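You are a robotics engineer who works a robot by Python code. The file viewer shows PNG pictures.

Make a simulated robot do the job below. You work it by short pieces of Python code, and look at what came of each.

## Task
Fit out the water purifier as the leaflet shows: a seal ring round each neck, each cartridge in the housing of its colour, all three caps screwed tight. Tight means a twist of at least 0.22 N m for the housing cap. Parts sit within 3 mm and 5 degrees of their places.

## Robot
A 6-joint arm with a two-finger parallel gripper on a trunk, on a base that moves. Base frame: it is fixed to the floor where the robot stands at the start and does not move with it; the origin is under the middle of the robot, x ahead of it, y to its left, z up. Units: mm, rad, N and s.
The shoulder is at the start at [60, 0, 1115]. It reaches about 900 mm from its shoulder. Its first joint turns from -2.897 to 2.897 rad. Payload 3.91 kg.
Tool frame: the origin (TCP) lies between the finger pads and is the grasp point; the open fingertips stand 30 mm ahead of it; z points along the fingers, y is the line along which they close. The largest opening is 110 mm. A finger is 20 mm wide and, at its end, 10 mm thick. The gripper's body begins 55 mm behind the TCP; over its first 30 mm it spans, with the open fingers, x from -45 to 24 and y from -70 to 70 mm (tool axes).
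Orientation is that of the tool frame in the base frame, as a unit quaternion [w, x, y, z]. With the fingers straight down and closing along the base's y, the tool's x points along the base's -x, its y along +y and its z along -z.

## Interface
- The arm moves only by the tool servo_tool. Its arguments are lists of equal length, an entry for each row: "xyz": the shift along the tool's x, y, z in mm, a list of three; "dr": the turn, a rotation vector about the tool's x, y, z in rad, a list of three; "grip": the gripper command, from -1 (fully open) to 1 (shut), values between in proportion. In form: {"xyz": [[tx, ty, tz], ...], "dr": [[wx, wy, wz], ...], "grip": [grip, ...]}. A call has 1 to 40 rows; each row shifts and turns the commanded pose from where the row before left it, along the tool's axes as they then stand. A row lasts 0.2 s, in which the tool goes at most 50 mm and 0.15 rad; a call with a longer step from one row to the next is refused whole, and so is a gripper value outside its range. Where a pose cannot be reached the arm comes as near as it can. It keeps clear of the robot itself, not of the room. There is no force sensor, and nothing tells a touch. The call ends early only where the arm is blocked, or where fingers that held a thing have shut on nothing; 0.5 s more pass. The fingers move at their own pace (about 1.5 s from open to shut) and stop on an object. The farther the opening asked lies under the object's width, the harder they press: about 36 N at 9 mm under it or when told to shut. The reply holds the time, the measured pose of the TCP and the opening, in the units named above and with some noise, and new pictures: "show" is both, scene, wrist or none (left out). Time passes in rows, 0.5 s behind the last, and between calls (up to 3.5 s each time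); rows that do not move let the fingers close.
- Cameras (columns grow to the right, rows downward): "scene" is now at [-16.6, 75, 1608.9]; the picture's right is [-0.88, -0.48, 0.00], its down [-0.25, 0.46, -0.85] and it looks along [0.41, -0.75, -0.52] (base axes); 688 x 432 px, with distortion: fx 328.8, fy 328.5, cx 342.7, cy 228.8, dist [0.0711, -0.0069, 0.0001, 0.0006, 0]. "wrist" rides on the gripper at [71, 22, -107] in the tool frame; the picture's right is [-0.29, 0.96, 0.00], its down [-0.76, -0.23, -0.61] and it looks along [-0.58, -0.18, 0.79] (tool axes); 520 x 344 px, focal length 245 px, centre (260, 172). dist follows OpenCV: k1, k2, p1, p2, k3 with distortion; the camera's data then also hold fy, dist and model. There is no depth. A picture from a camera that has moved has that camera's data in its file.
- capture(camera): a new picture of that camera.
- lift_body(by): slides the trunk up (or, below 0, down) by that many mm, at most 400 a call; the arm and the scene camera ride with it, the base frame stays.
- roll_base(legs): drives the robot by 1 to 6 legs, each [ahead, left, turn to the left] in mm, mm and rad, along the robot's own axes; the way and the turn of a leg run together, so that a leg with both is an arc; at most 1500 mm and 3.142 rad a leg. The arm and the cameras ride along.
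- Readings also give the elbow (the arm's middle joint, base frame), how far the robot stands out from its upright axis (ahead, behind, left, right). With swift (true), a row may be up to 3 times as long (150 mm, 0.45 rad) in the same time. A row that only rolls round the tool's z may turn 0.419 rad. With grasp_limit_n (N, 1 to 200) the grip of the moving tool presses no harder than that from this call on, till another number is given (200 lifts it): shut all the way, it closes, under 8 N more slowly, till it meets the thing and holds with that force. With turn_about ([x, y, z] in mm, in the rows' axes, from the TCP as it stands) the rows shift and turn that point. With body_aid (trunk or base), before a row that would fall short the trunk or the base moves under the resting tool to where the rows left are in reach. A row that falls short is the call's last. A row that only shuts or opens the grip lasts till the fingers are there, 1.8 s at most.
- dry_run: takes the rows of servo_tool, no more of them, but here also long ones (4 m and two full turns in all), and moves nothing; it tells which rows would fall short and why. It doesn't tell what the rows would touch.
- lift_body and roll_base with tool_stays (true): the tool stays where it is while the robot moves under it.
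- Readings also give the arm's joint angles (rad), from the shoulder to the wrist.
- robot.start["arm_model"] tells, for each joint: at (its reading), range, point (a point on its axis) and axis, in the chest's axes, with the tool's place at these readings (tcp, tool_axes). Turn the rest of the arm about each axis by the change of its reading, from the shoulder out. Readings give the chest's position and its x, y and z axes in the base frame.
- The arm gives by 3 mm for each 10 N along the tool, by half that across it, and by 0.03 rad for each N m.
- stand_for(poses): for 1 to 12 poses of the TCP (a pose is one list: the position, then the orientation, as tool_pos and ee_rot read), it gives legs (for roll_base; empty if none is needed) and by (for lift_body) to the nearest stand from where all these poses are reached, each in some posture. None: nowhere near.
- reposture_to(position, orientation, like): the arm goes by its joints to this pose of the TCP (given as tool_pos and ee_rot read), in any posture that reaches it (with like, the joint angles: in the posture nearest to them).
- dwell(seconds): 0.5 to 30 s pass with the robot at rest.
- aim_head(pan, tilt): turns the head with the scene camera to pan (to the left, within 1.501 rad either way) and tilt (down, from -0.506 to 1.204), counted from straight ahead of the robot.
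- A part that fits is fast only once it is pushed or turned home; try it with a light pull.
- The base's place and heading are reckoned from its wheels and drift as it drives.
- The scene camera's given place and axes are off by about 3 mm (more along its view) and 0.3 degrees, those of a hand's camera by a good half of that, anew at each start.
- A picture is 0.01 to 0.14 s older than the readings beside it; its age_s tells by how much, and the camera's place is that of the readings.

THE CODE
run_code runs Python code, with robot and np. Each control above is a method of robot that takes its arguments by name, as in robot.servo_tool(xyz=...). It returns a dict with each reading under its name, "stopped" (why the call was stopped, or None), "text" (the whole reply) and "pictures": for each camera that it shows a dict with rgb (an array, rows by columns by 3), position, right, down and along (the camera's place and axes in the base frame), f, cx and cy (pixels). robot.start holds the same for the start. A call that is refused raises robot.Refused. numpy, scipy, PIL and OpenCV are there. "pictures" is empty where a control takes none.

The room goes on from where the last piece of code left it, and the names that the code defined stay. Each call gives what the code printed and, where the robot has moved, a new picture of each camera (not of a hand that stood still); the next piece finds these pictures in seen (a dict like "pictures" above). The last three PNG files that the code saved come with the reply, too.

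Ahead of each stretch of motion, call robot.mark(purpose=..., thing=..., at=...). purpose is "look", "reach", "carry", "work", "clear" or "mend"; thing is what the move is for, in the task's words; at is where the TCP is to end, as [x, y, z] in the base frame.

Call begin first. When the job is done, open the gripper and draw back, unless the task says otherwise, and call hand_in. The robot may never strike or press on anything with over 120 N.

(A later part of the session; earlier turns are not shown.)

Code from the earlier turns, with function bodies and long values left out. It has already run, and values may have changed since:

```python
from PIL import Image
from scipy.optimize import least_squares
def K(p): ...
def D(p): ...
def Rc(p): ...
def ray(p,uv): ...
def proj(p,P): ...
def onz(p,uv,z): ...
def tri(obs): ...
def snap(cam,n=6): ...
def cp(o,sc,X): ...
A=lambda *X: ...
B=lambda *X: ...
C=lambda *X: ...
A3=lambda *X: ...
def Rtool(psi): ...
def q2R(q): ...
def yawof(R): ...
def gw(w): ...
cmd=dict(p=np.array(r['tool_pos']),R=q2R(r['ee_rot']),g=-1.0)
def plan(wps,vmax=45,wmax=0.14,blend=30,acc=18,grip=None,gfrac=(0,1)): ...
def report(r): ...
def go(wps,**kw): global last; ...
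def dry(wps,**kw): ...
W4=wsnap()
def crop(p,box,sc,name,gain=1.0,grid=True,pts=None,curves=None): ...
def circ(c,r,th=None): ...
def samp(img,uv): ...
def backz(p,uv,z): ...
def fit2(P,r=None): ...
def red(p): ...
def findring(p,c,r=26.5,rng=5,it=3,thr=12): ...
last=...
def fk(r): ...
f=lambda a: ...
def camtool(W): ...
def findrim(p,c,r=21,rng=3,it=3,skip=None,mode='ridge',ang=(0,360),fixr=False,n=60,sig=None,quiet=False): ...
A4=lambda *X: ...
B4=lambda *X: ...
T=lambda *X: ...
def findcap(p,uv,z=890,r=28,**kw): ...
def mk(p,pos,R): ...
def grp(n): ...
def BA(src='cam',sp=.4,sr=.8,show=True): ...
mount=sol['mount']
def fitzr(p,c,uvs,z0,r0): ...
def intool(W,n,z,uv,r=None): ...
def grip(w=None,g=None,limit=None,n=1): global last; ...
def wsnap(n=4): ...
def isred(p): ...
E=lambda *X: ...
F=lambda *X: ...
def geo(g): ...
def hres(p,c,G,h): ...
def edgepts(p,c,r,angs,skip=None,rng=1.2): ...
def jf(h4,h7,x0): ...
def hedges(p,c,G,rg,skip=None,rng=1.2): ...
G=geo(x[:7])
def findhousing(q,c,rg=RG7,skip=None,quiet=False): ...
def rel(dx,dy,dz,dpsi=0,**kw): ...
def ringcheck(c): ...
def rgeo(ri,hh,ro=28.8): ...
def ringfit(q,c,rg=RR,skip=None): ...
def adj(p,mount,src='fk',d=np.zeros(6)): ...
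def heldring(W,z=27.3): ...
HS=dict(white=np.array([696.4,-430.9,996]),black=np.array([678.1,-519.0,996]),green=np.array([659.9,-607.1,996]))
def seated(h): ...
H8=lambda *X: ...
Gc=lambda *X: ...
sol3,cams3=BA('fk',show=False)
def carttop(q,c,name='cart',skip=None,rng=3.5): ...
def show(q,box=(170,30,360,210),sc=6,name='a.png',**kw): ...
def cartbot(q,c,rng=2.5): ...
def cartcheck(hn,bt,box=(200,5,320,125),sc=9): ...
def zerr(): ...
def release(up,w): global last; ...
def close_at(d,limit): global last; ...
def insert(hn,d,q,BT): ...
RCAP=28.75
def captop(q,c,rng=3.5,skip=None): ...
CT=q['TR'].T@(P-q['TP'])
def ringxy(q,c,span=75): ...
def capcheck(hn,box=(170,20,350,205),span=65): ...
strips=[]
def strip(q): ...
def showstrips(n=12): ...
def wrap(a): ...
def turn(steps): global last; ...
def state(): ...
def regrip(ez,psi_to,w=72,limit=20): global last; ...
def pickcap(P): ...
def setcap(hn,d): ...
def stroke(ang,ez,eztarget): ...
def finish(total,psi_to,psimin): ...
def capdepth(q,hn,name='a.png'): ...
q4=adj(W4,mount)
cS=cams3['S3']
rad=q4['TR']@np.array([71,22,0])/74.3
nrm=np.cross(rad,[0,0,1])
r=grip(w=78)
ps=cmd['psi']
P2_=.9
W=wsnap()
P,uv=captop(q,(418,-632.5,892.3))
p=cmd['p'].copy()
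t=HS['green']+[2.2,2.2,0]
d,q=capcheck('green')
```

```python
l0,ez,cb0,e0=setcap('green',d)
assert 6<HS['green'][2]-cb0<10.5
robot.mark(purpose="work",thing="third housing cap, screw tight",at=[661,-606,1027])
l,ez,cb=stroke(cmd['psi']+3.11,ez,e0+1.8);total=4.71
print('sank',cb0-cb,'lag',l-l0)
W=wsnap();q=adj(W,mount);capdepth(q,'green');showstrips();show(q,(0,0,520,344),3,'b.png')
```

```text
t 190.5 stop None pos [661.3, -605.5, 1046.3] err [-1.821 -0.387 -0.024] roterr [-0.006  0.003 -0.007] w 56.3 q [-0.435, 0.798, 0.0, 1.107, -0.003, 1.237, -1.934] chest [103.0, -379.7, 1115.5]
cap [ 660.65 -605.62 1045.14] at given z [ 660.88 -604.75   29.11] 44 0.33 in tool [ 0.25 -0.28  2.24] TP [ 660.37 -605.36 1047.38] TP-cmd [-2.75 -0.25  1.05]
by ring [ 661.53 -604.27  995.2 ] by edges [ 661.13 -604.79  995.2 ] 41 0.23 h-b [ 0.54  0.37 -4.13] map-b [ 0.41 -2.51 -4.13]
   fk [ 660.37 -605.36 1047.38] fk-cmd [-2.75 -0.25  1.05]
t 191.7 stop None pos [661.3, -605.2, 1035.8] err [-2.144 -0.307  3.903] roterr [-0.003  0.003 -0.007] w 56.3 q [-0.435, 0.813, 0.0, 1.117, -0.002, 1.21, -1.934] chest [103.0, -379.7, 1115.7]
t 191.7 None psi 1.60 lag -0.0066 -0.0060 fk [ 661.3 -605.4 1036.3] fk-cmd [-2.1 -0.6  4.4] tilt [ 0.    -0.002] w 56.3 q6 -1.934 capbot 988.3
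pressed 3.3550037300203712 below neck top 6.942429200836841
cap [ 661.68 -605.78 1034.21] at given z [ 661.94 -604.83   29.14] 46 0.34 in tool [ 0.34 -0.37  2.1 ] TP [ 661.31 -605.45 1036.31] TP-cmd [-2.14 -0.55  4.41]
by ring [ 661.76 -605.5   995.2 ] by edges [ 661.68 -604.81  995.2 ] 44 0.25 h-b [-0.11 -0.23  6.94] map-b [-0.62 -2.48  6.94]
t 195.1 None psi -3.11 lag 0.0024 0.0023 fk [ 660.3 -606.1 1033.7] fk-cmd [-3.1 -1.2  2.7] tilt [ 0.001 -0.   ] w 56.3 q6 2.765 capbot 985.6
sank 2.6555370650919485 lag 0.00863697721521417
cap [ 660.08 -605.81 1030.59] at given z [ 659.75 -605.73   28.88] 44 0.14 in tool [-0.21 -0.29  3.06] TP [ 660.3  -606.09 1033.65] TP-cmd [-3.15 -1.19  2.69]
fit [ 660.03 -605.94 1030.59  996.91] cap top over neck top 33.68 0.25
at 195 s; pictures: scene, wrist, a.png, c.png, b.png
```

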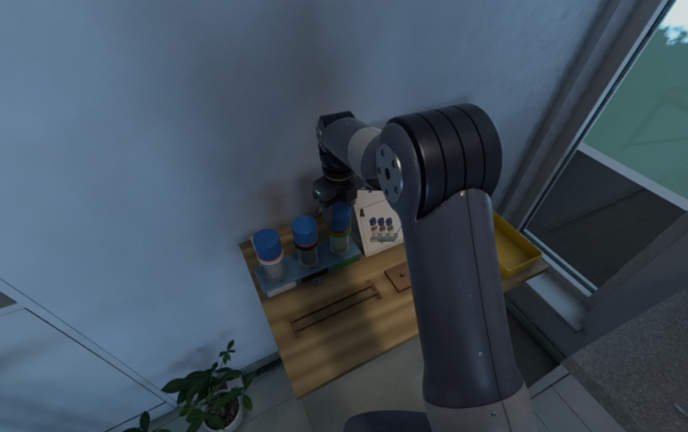

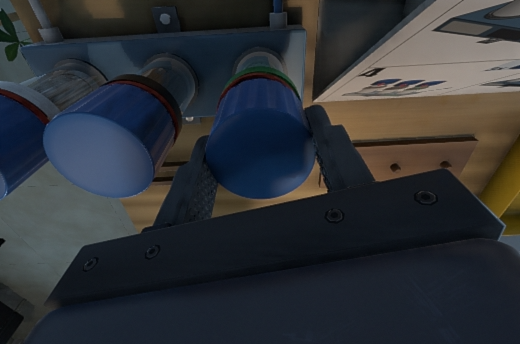

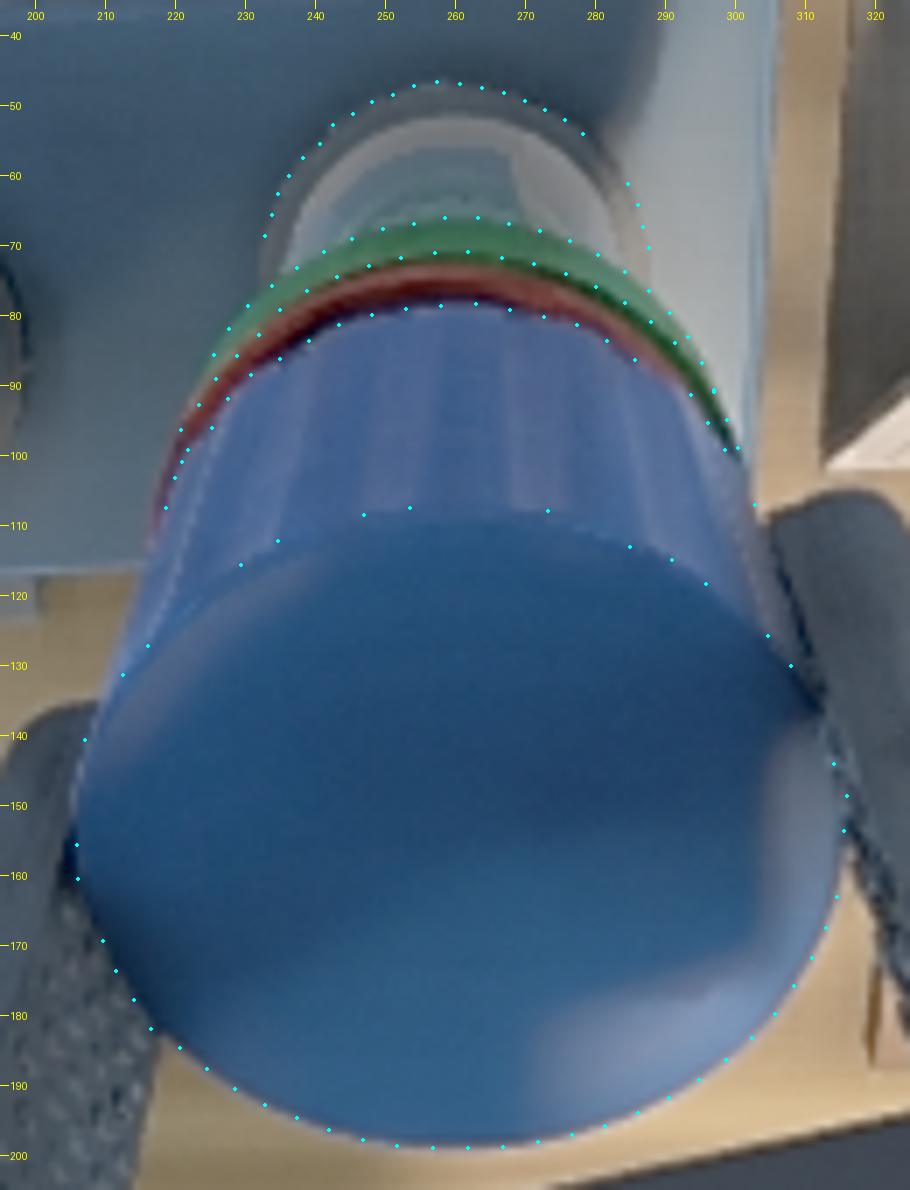

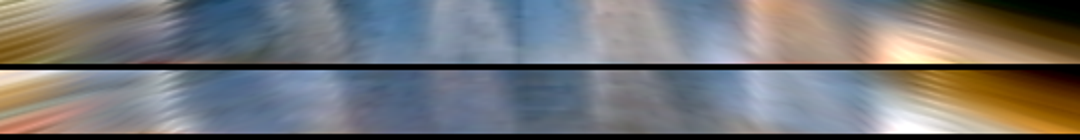

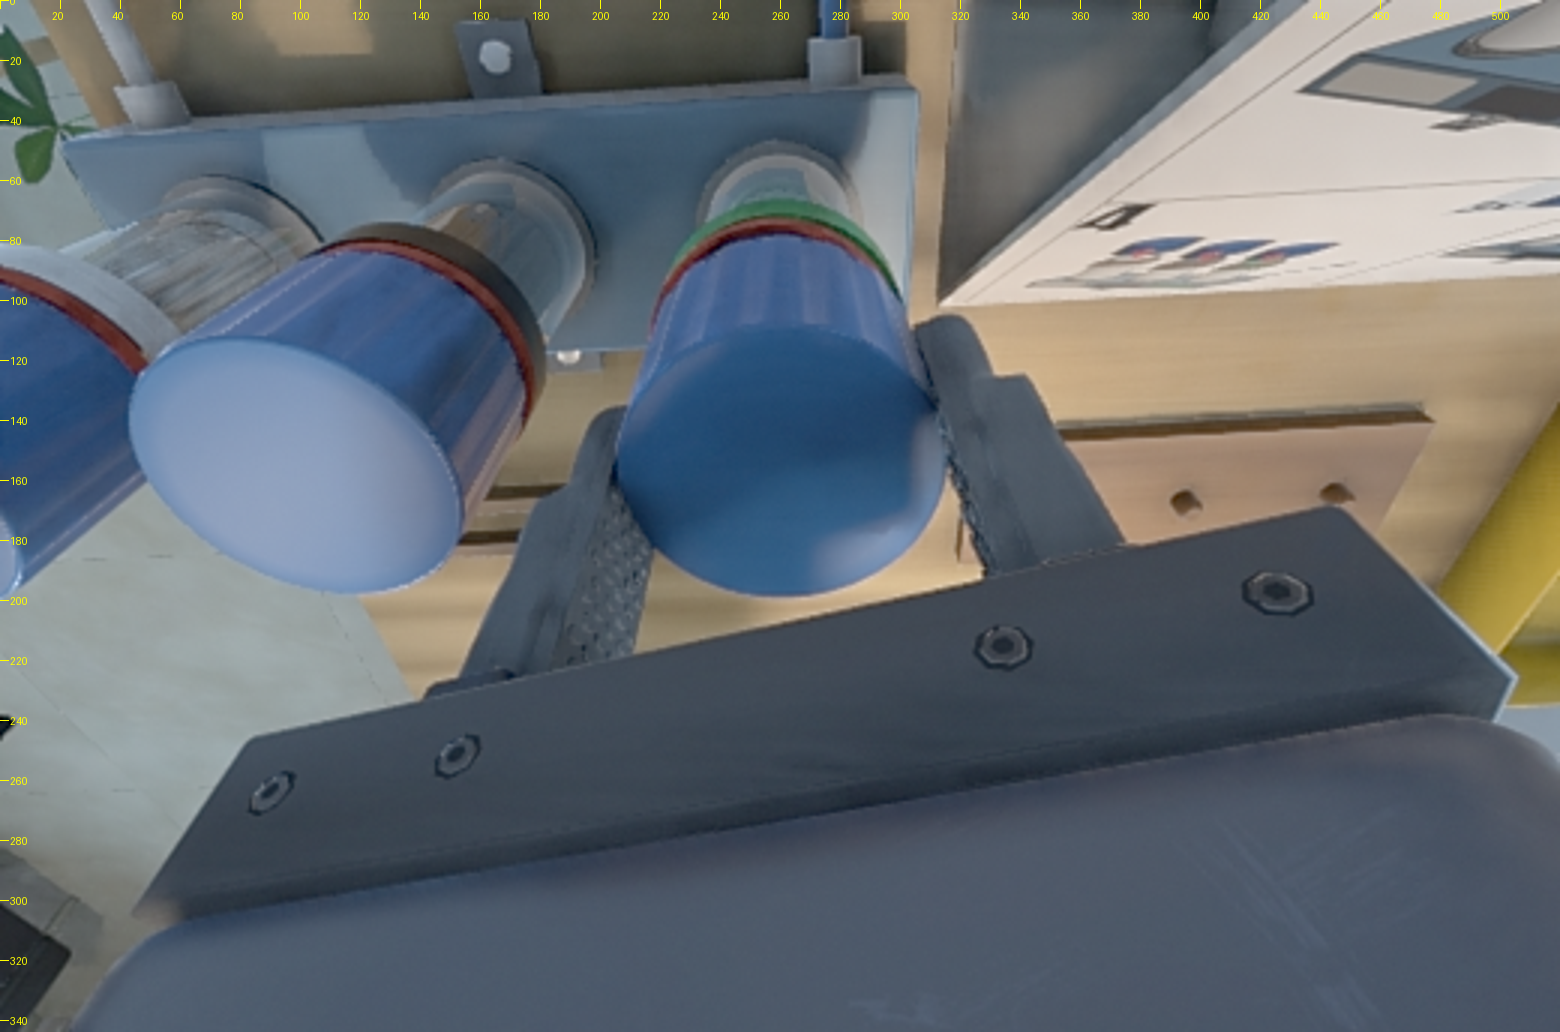

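```python
for k in range(2):
    l0,ez,cb1=regrip(ez-e0-.8,2.0);assert last['gripper_width']<58.5
    e0=ez
    l,ez,cb=stroke(5.11,ez,e0+.6);total+=5.11
    print('sank',cb1-cb)
    assert not last['stopped'] and l<.007 and cb1-cb>1.2,(l,cb)
showstrips();Image.open('c.png').save('b.png')
strips.clear()
l0,ez,cb=regrip(-.8,2.0);assert last['gripper_width']<58.5
a=18.55-total
l,ez,cb=stroke(a,ez,ez);total+=a
base=(l+l0)/2
for k in range(3):
    l,ez,cb=turn([(.2,0),(.13,0)]);total+=.33
    if l-base>.011:break
print(total,'twist',(l-base)/.03)
W=wsnap();q=adj(W,mount);capdepth(q,'green');showstrips()
```

```text
cap [ 660.72 -605.15 1030.72] at given z [ 660.73 -605.26   28.71] 50 0.4 in tool [ 0.08 -0.42  3.72] TP [ 660.32 -605.24 1034.44] TP-cmd [-3.13 -0.35  1.84]
t 200.0 None psi 2.00 lag -0.0034 -0.0047 fk [ 660.3 -605.2 1034.4] fk-cmd [-3.1 -0.4  1.8] tilt [-0.004 -0.002] w 57.3 q6 -2.335 capbot 986.2
t 203.4 None psi -3.11 lag -0.0036 -0.0016 fk [ 659.9 -606.6 1032. ] fk-cmd [-3.6 -1.7  2.7] tilt [ 0.002 -0.003] w 57.2 q6 2.77 capbot 983.8
sank 2.4091411924332533
cap [ 660.88 -605.29 1028.28] at given z [ 660.76 -604.46   29.08] 37 0.13 in tool [-0.24 -0.22  2.49] TP [ 660.79 -605.6  1030.78] TP-cmd [-2.65 -0.71  0.59]
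t 208.1 None psi 2.00 lag -0.0017 -0.0034 fk [ 660.8 -605.6 1030.8] fk-cmd [-2.7 -0.7  0.6] tilt [-0.003  0.003] w 57.2 q6 -2.34 capbot 983.8
t 211.5 None psi -3.11 lag -0.0016 -0.0001 fk [ 660.7 -606.8 1029.2] fk-cmd [-2.7 -1.9  2.3] tilt [ 0.001 -0.002] w 56.9 q6 2.768 capbot 982.2
sank 1.6211920759333225
cap [ 660.7  -606.18 1025.94] at given z [ 660.66 -605.9    28.86] 42 0.23 in tool [ 0.25 -0.13  2.08] TP [ 660.48 -606.   1028.02] TP-cmd [-2.96 -1.11  1.14]
t 216.5 None psi 2.00 lag -0.0000 -0.0008 fk [ 660.5 -606.  1028. ] fk-cmd [-3.  -1.1  1.1] tilt [-0.003  0.001] w 56.9 q6 -2.342 capbot 981.4
t 219.5 None psi -1.62 lag -0.0032 -0.0027 fk [ 660.8 -607.6 1026.4] fk-cmd [-2.6 -2.7  1.5] tilt [ 0.005 -0.002] w 56.9 q6 1.278 capbot 979.9
t 220.2 None psi -1.95 lag 0.0022 0.0013 fk [ 660.8 -607.5 1026.5] fk-cmd [-2.6 -2.6  1.5] tilt [ 0.005 -0.002] w 56.9 q6 1.604 capbot 979.9
t 220.9 None psi -2.28 lag 0.0183 0.0174 fk [ 661.1 -606.1 1026.3] fk-cmd [-2.3 -1.2  1.3] tilt [ 0. -0.] w 57.2 q6 1.92 capbot 979.7
19.209999999999997 twist 0.6510629071510714
cap [ 660.05 -606.63 1023.74] at given z [ 660.31 -606.45   28.63] 44 0.27 in tool [-1.07 -0.48  2.52] TP [ 661.1  -606.11 1026.26] TP-cmd [-2.34 -1.21  1.3 ]
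fit [ 660.06 -606.9  1023.64  996.6 ] cap top over neck top 27.04 0.28
at 221 s; pictures: scene, wrist, b.png, a.png, c.png
```

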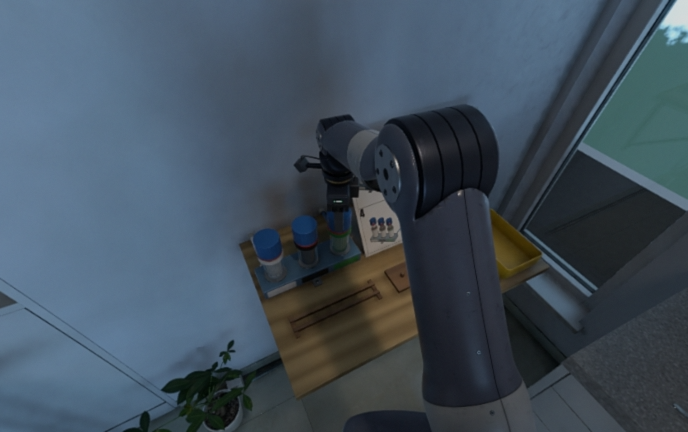

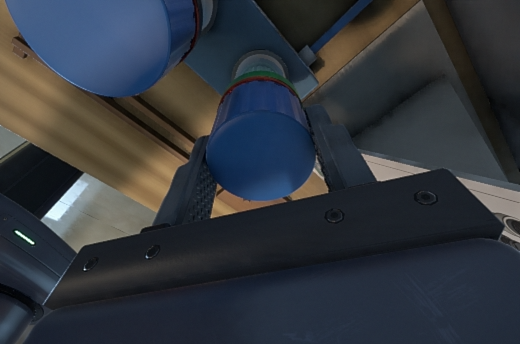

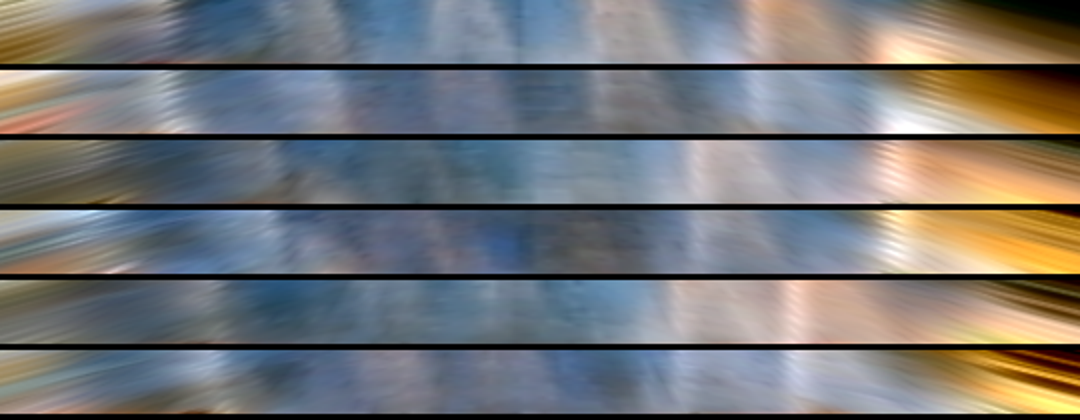

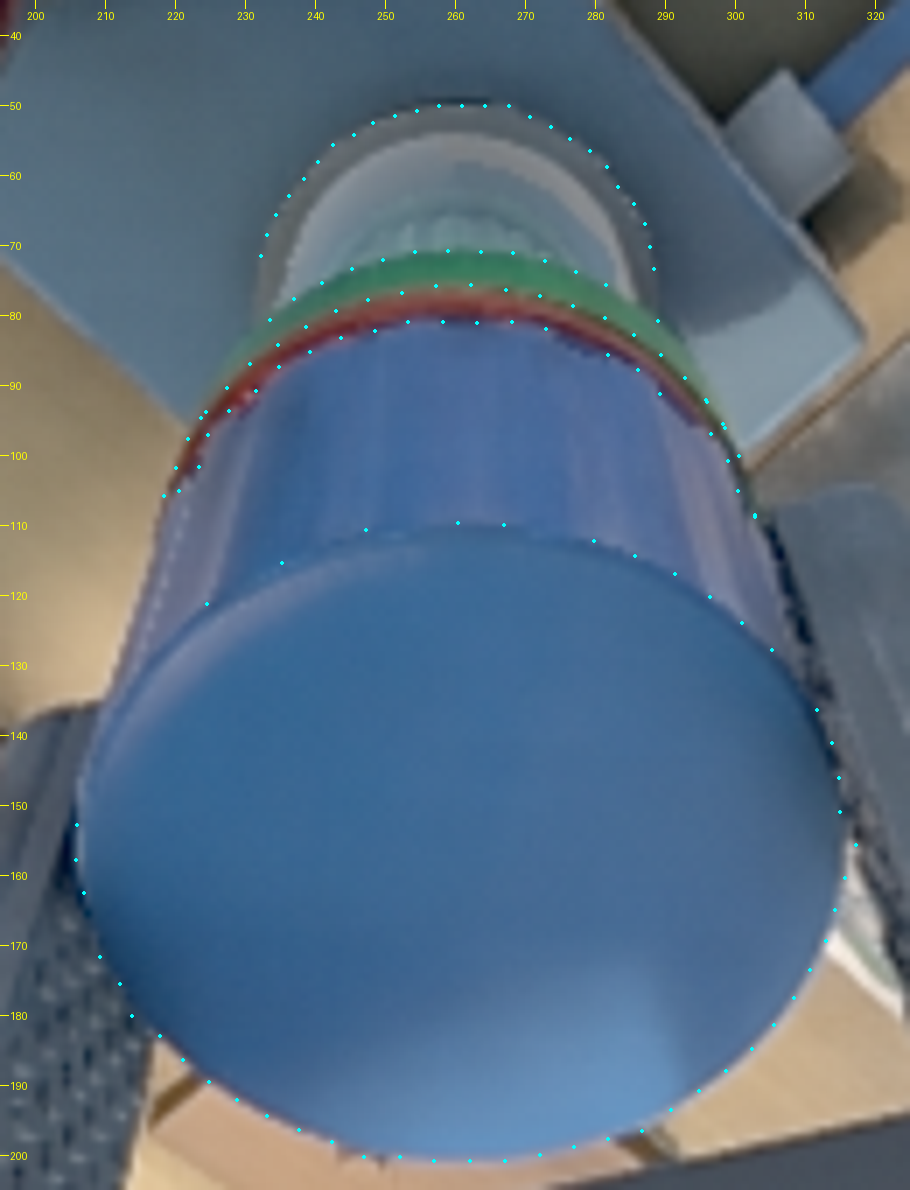

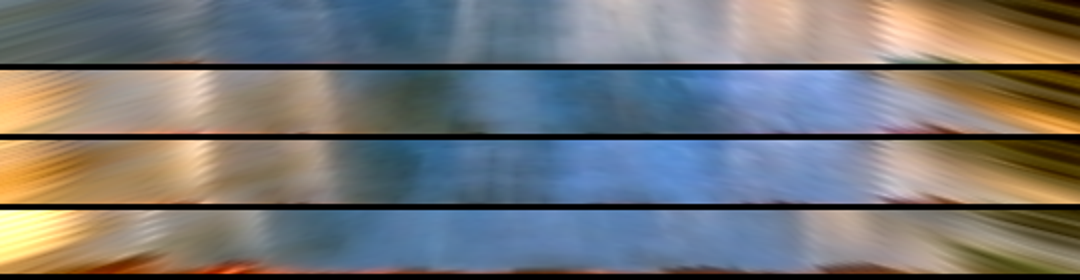

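```python
robot.mark(purpose="clear",thing="third housing cap",at=[500,-620,1170])
r=grip(w=76);assert r['gripper_width']>70
state()
p=cmd['p'].copy();ps=cmd['psi']
go([(p[0],p[1],1105,ps),(500,-620,1170,ps)],blend=35,grip=-1,gfrac=(.5,1))
W=wsnap(8);q=adj(W,mount);Sf=snap('scene',8)
show(q,(0,0,520,344),3,'a.png');crop(Sf,(235,180,375,305),9,'b.png',1.7)
crop(Sf,(235,180,375,305),9,'c.png',1.7,curves=[proj(cams3['S3'],circ(HS[k]*[1,1,0]+[0,0,1023.5],RCAP)) for k in HS])
```

```text
t 221.4 stop None pos [660.0, -605.7, 1024.9] err [-3.444 -0.807 -0.061] roterr [0.    0.004 0.001] w 76.0 q [-0.433, 0.826, 0.0, 1.127, -0.002, 1.189, 1.937] chest [102.9, -379.7, 1115.5]
t 221.4 None psi -2.28 lag 0.0013 0.0008 fk [ 660.5 -606.6 1026. ] fk-cmd [-2.9 -1.7  1.1] tilt [-0.002 -0.002] w 76.0 q6 1.937 capbot 979.4
t 224.0 stop None pos [499.0, -620.1, 1169.4] err [-1.  -0.1 -0.6] roterr [-0.003  0.005 -0.001] w 109.9 q [-0.264, 0.309, 0.0, 1.461, -0.002, 1.374, 1.77] chest [101.0, -378.8, 1114.5]
at 224 s; pictures: scene, wrist, a.png, b.png, c.png
```

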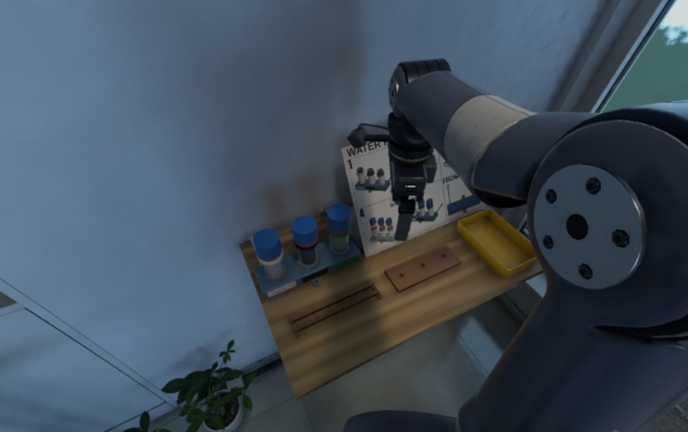

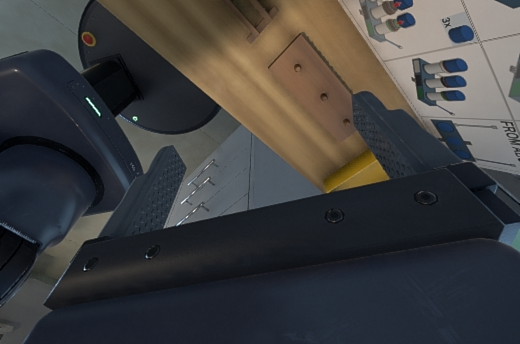

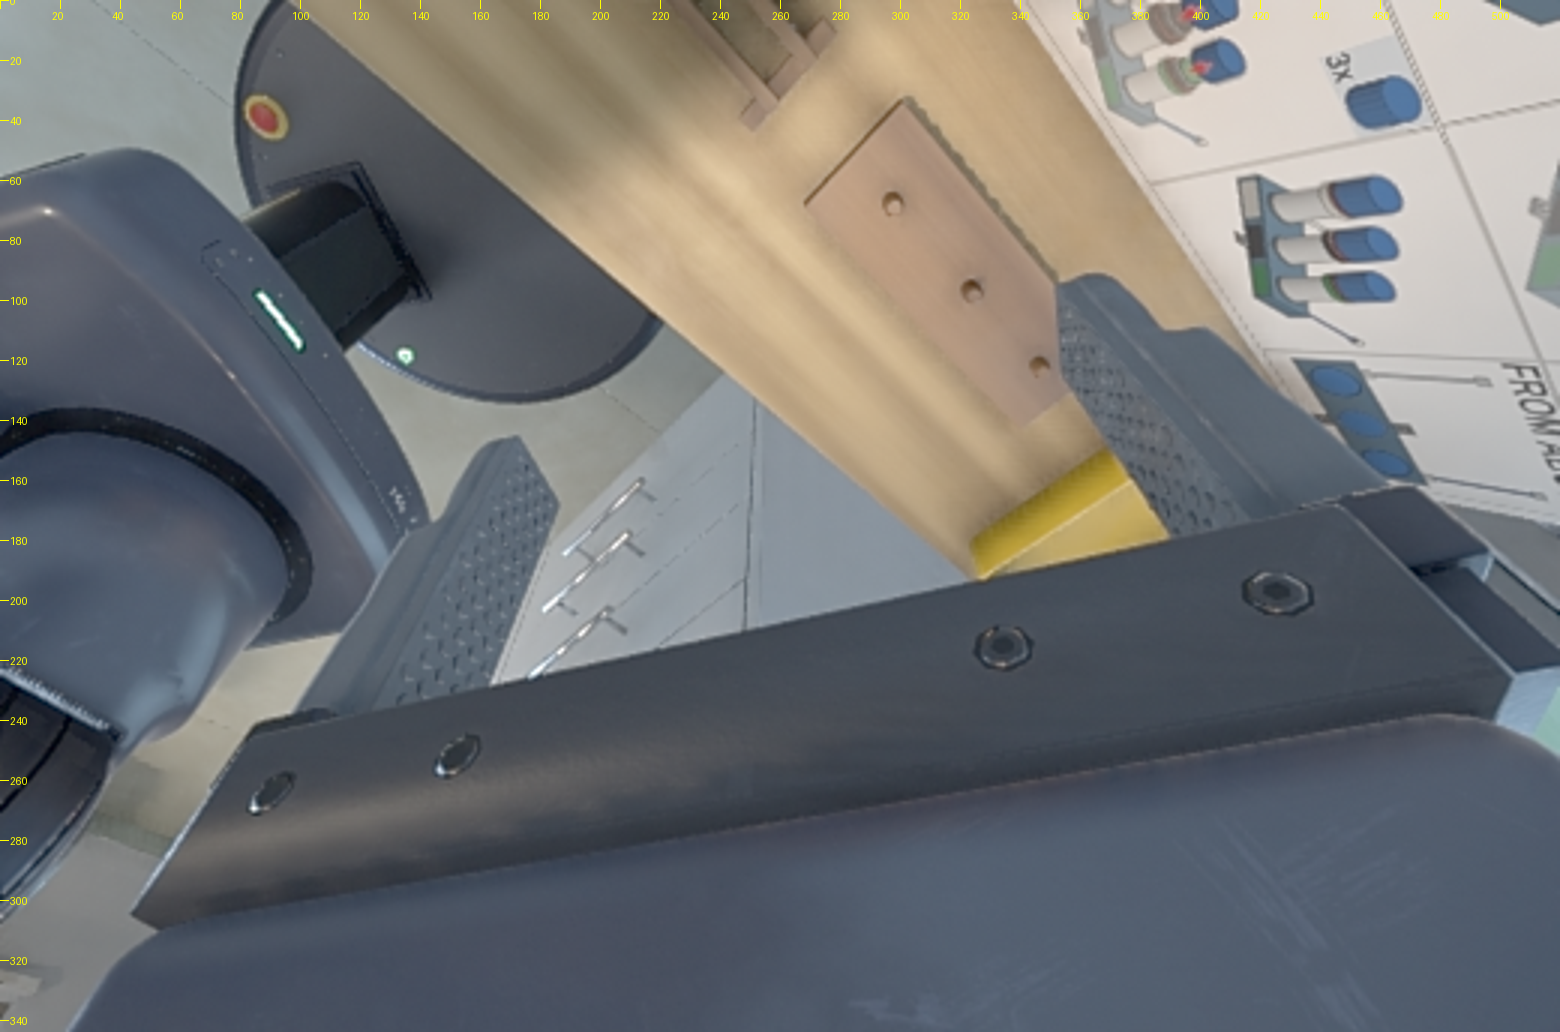

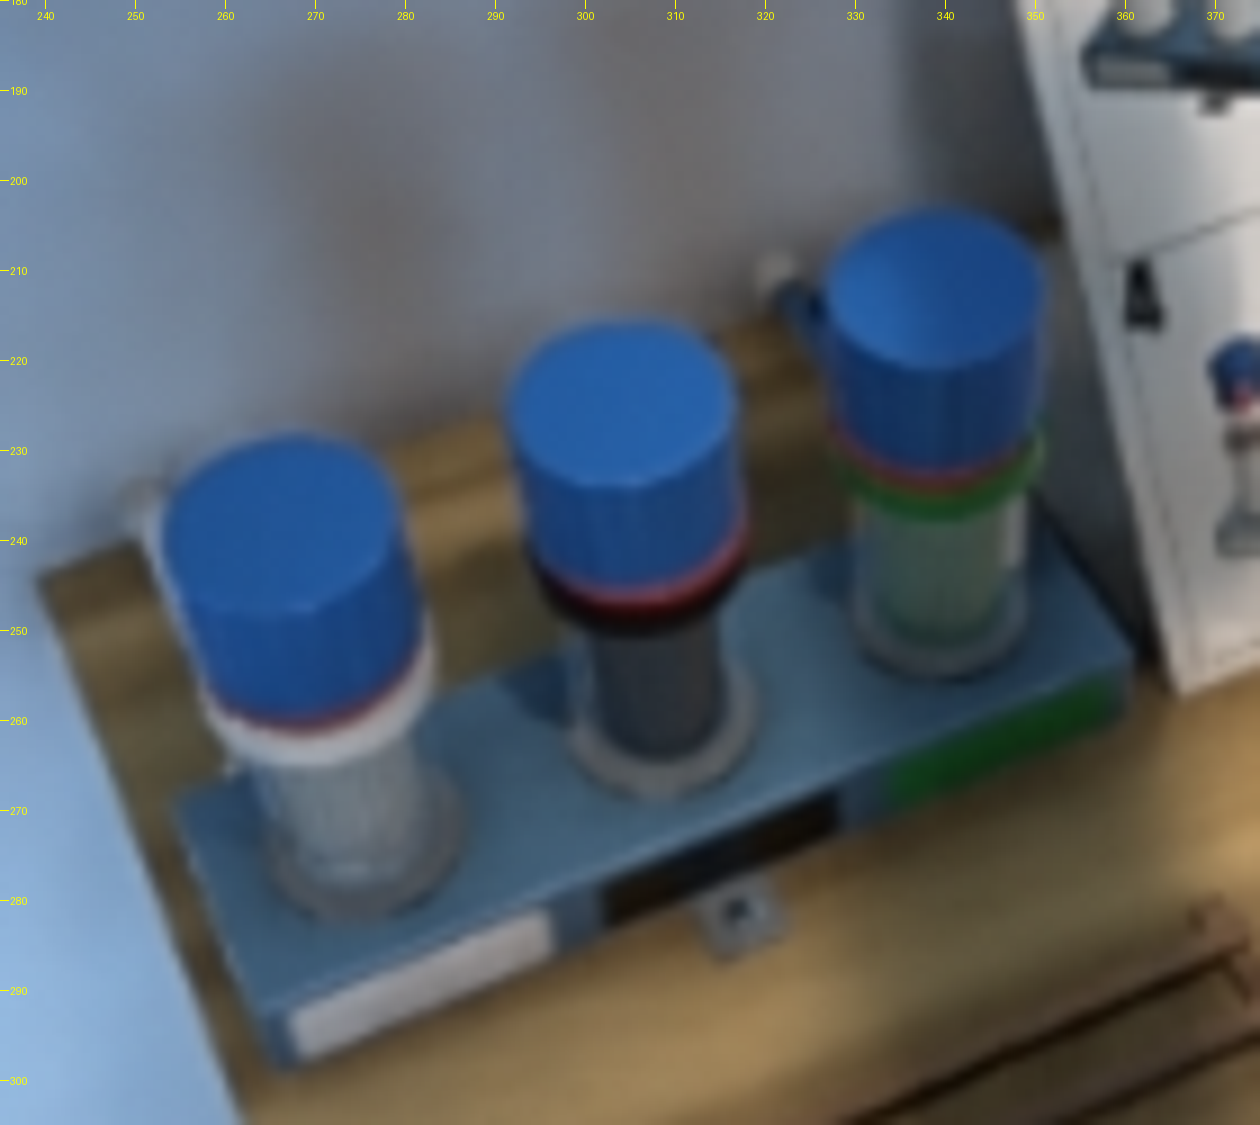

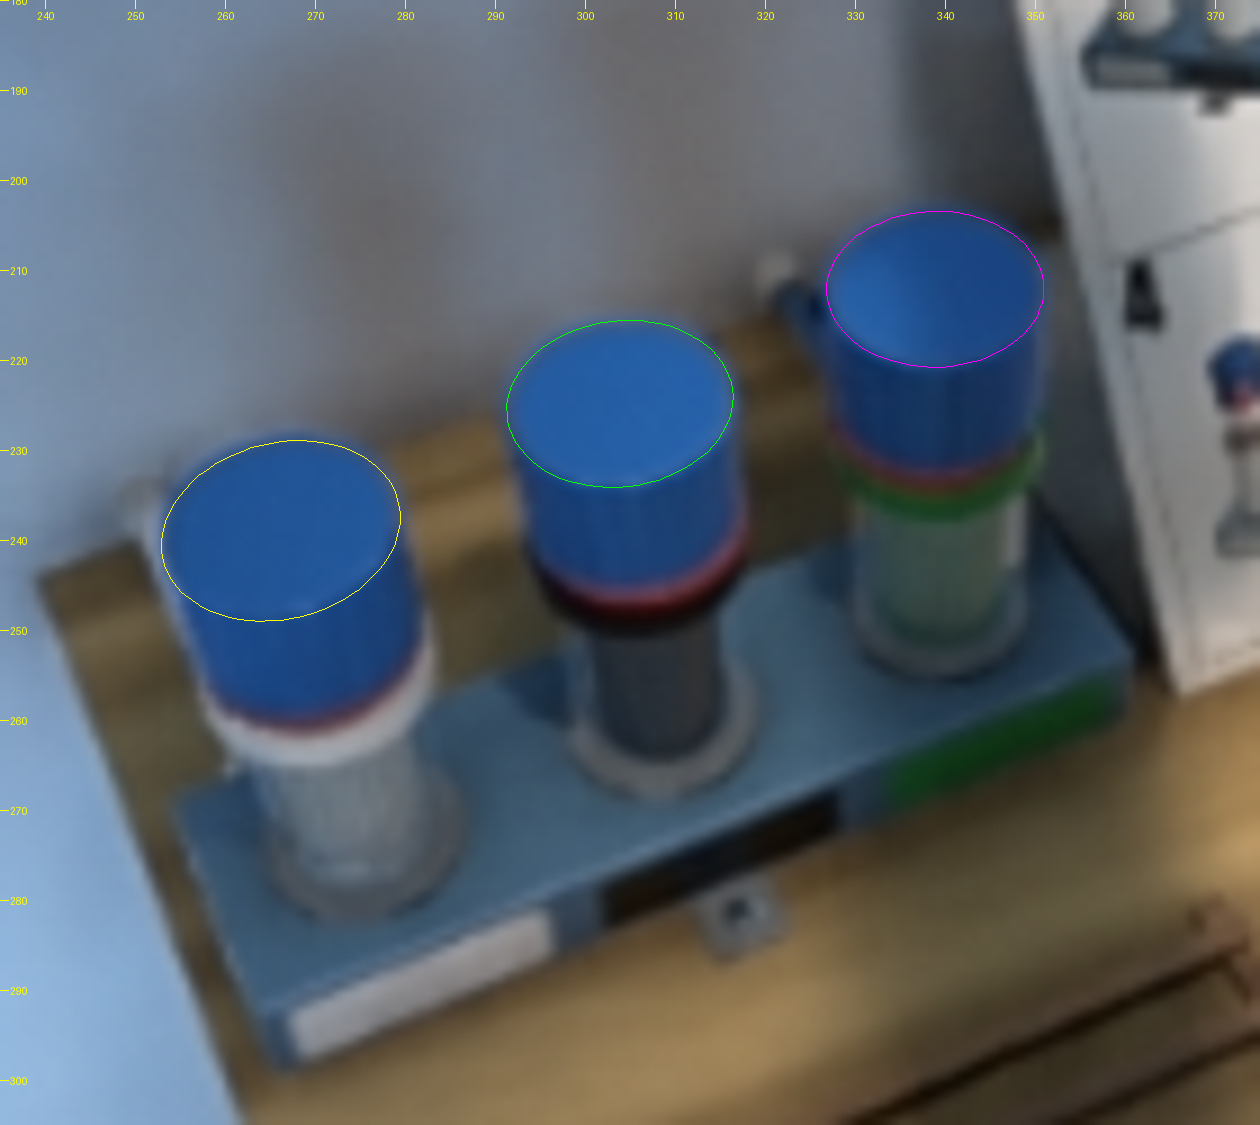

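Request:
hand_in()

```text
Handed in.
```

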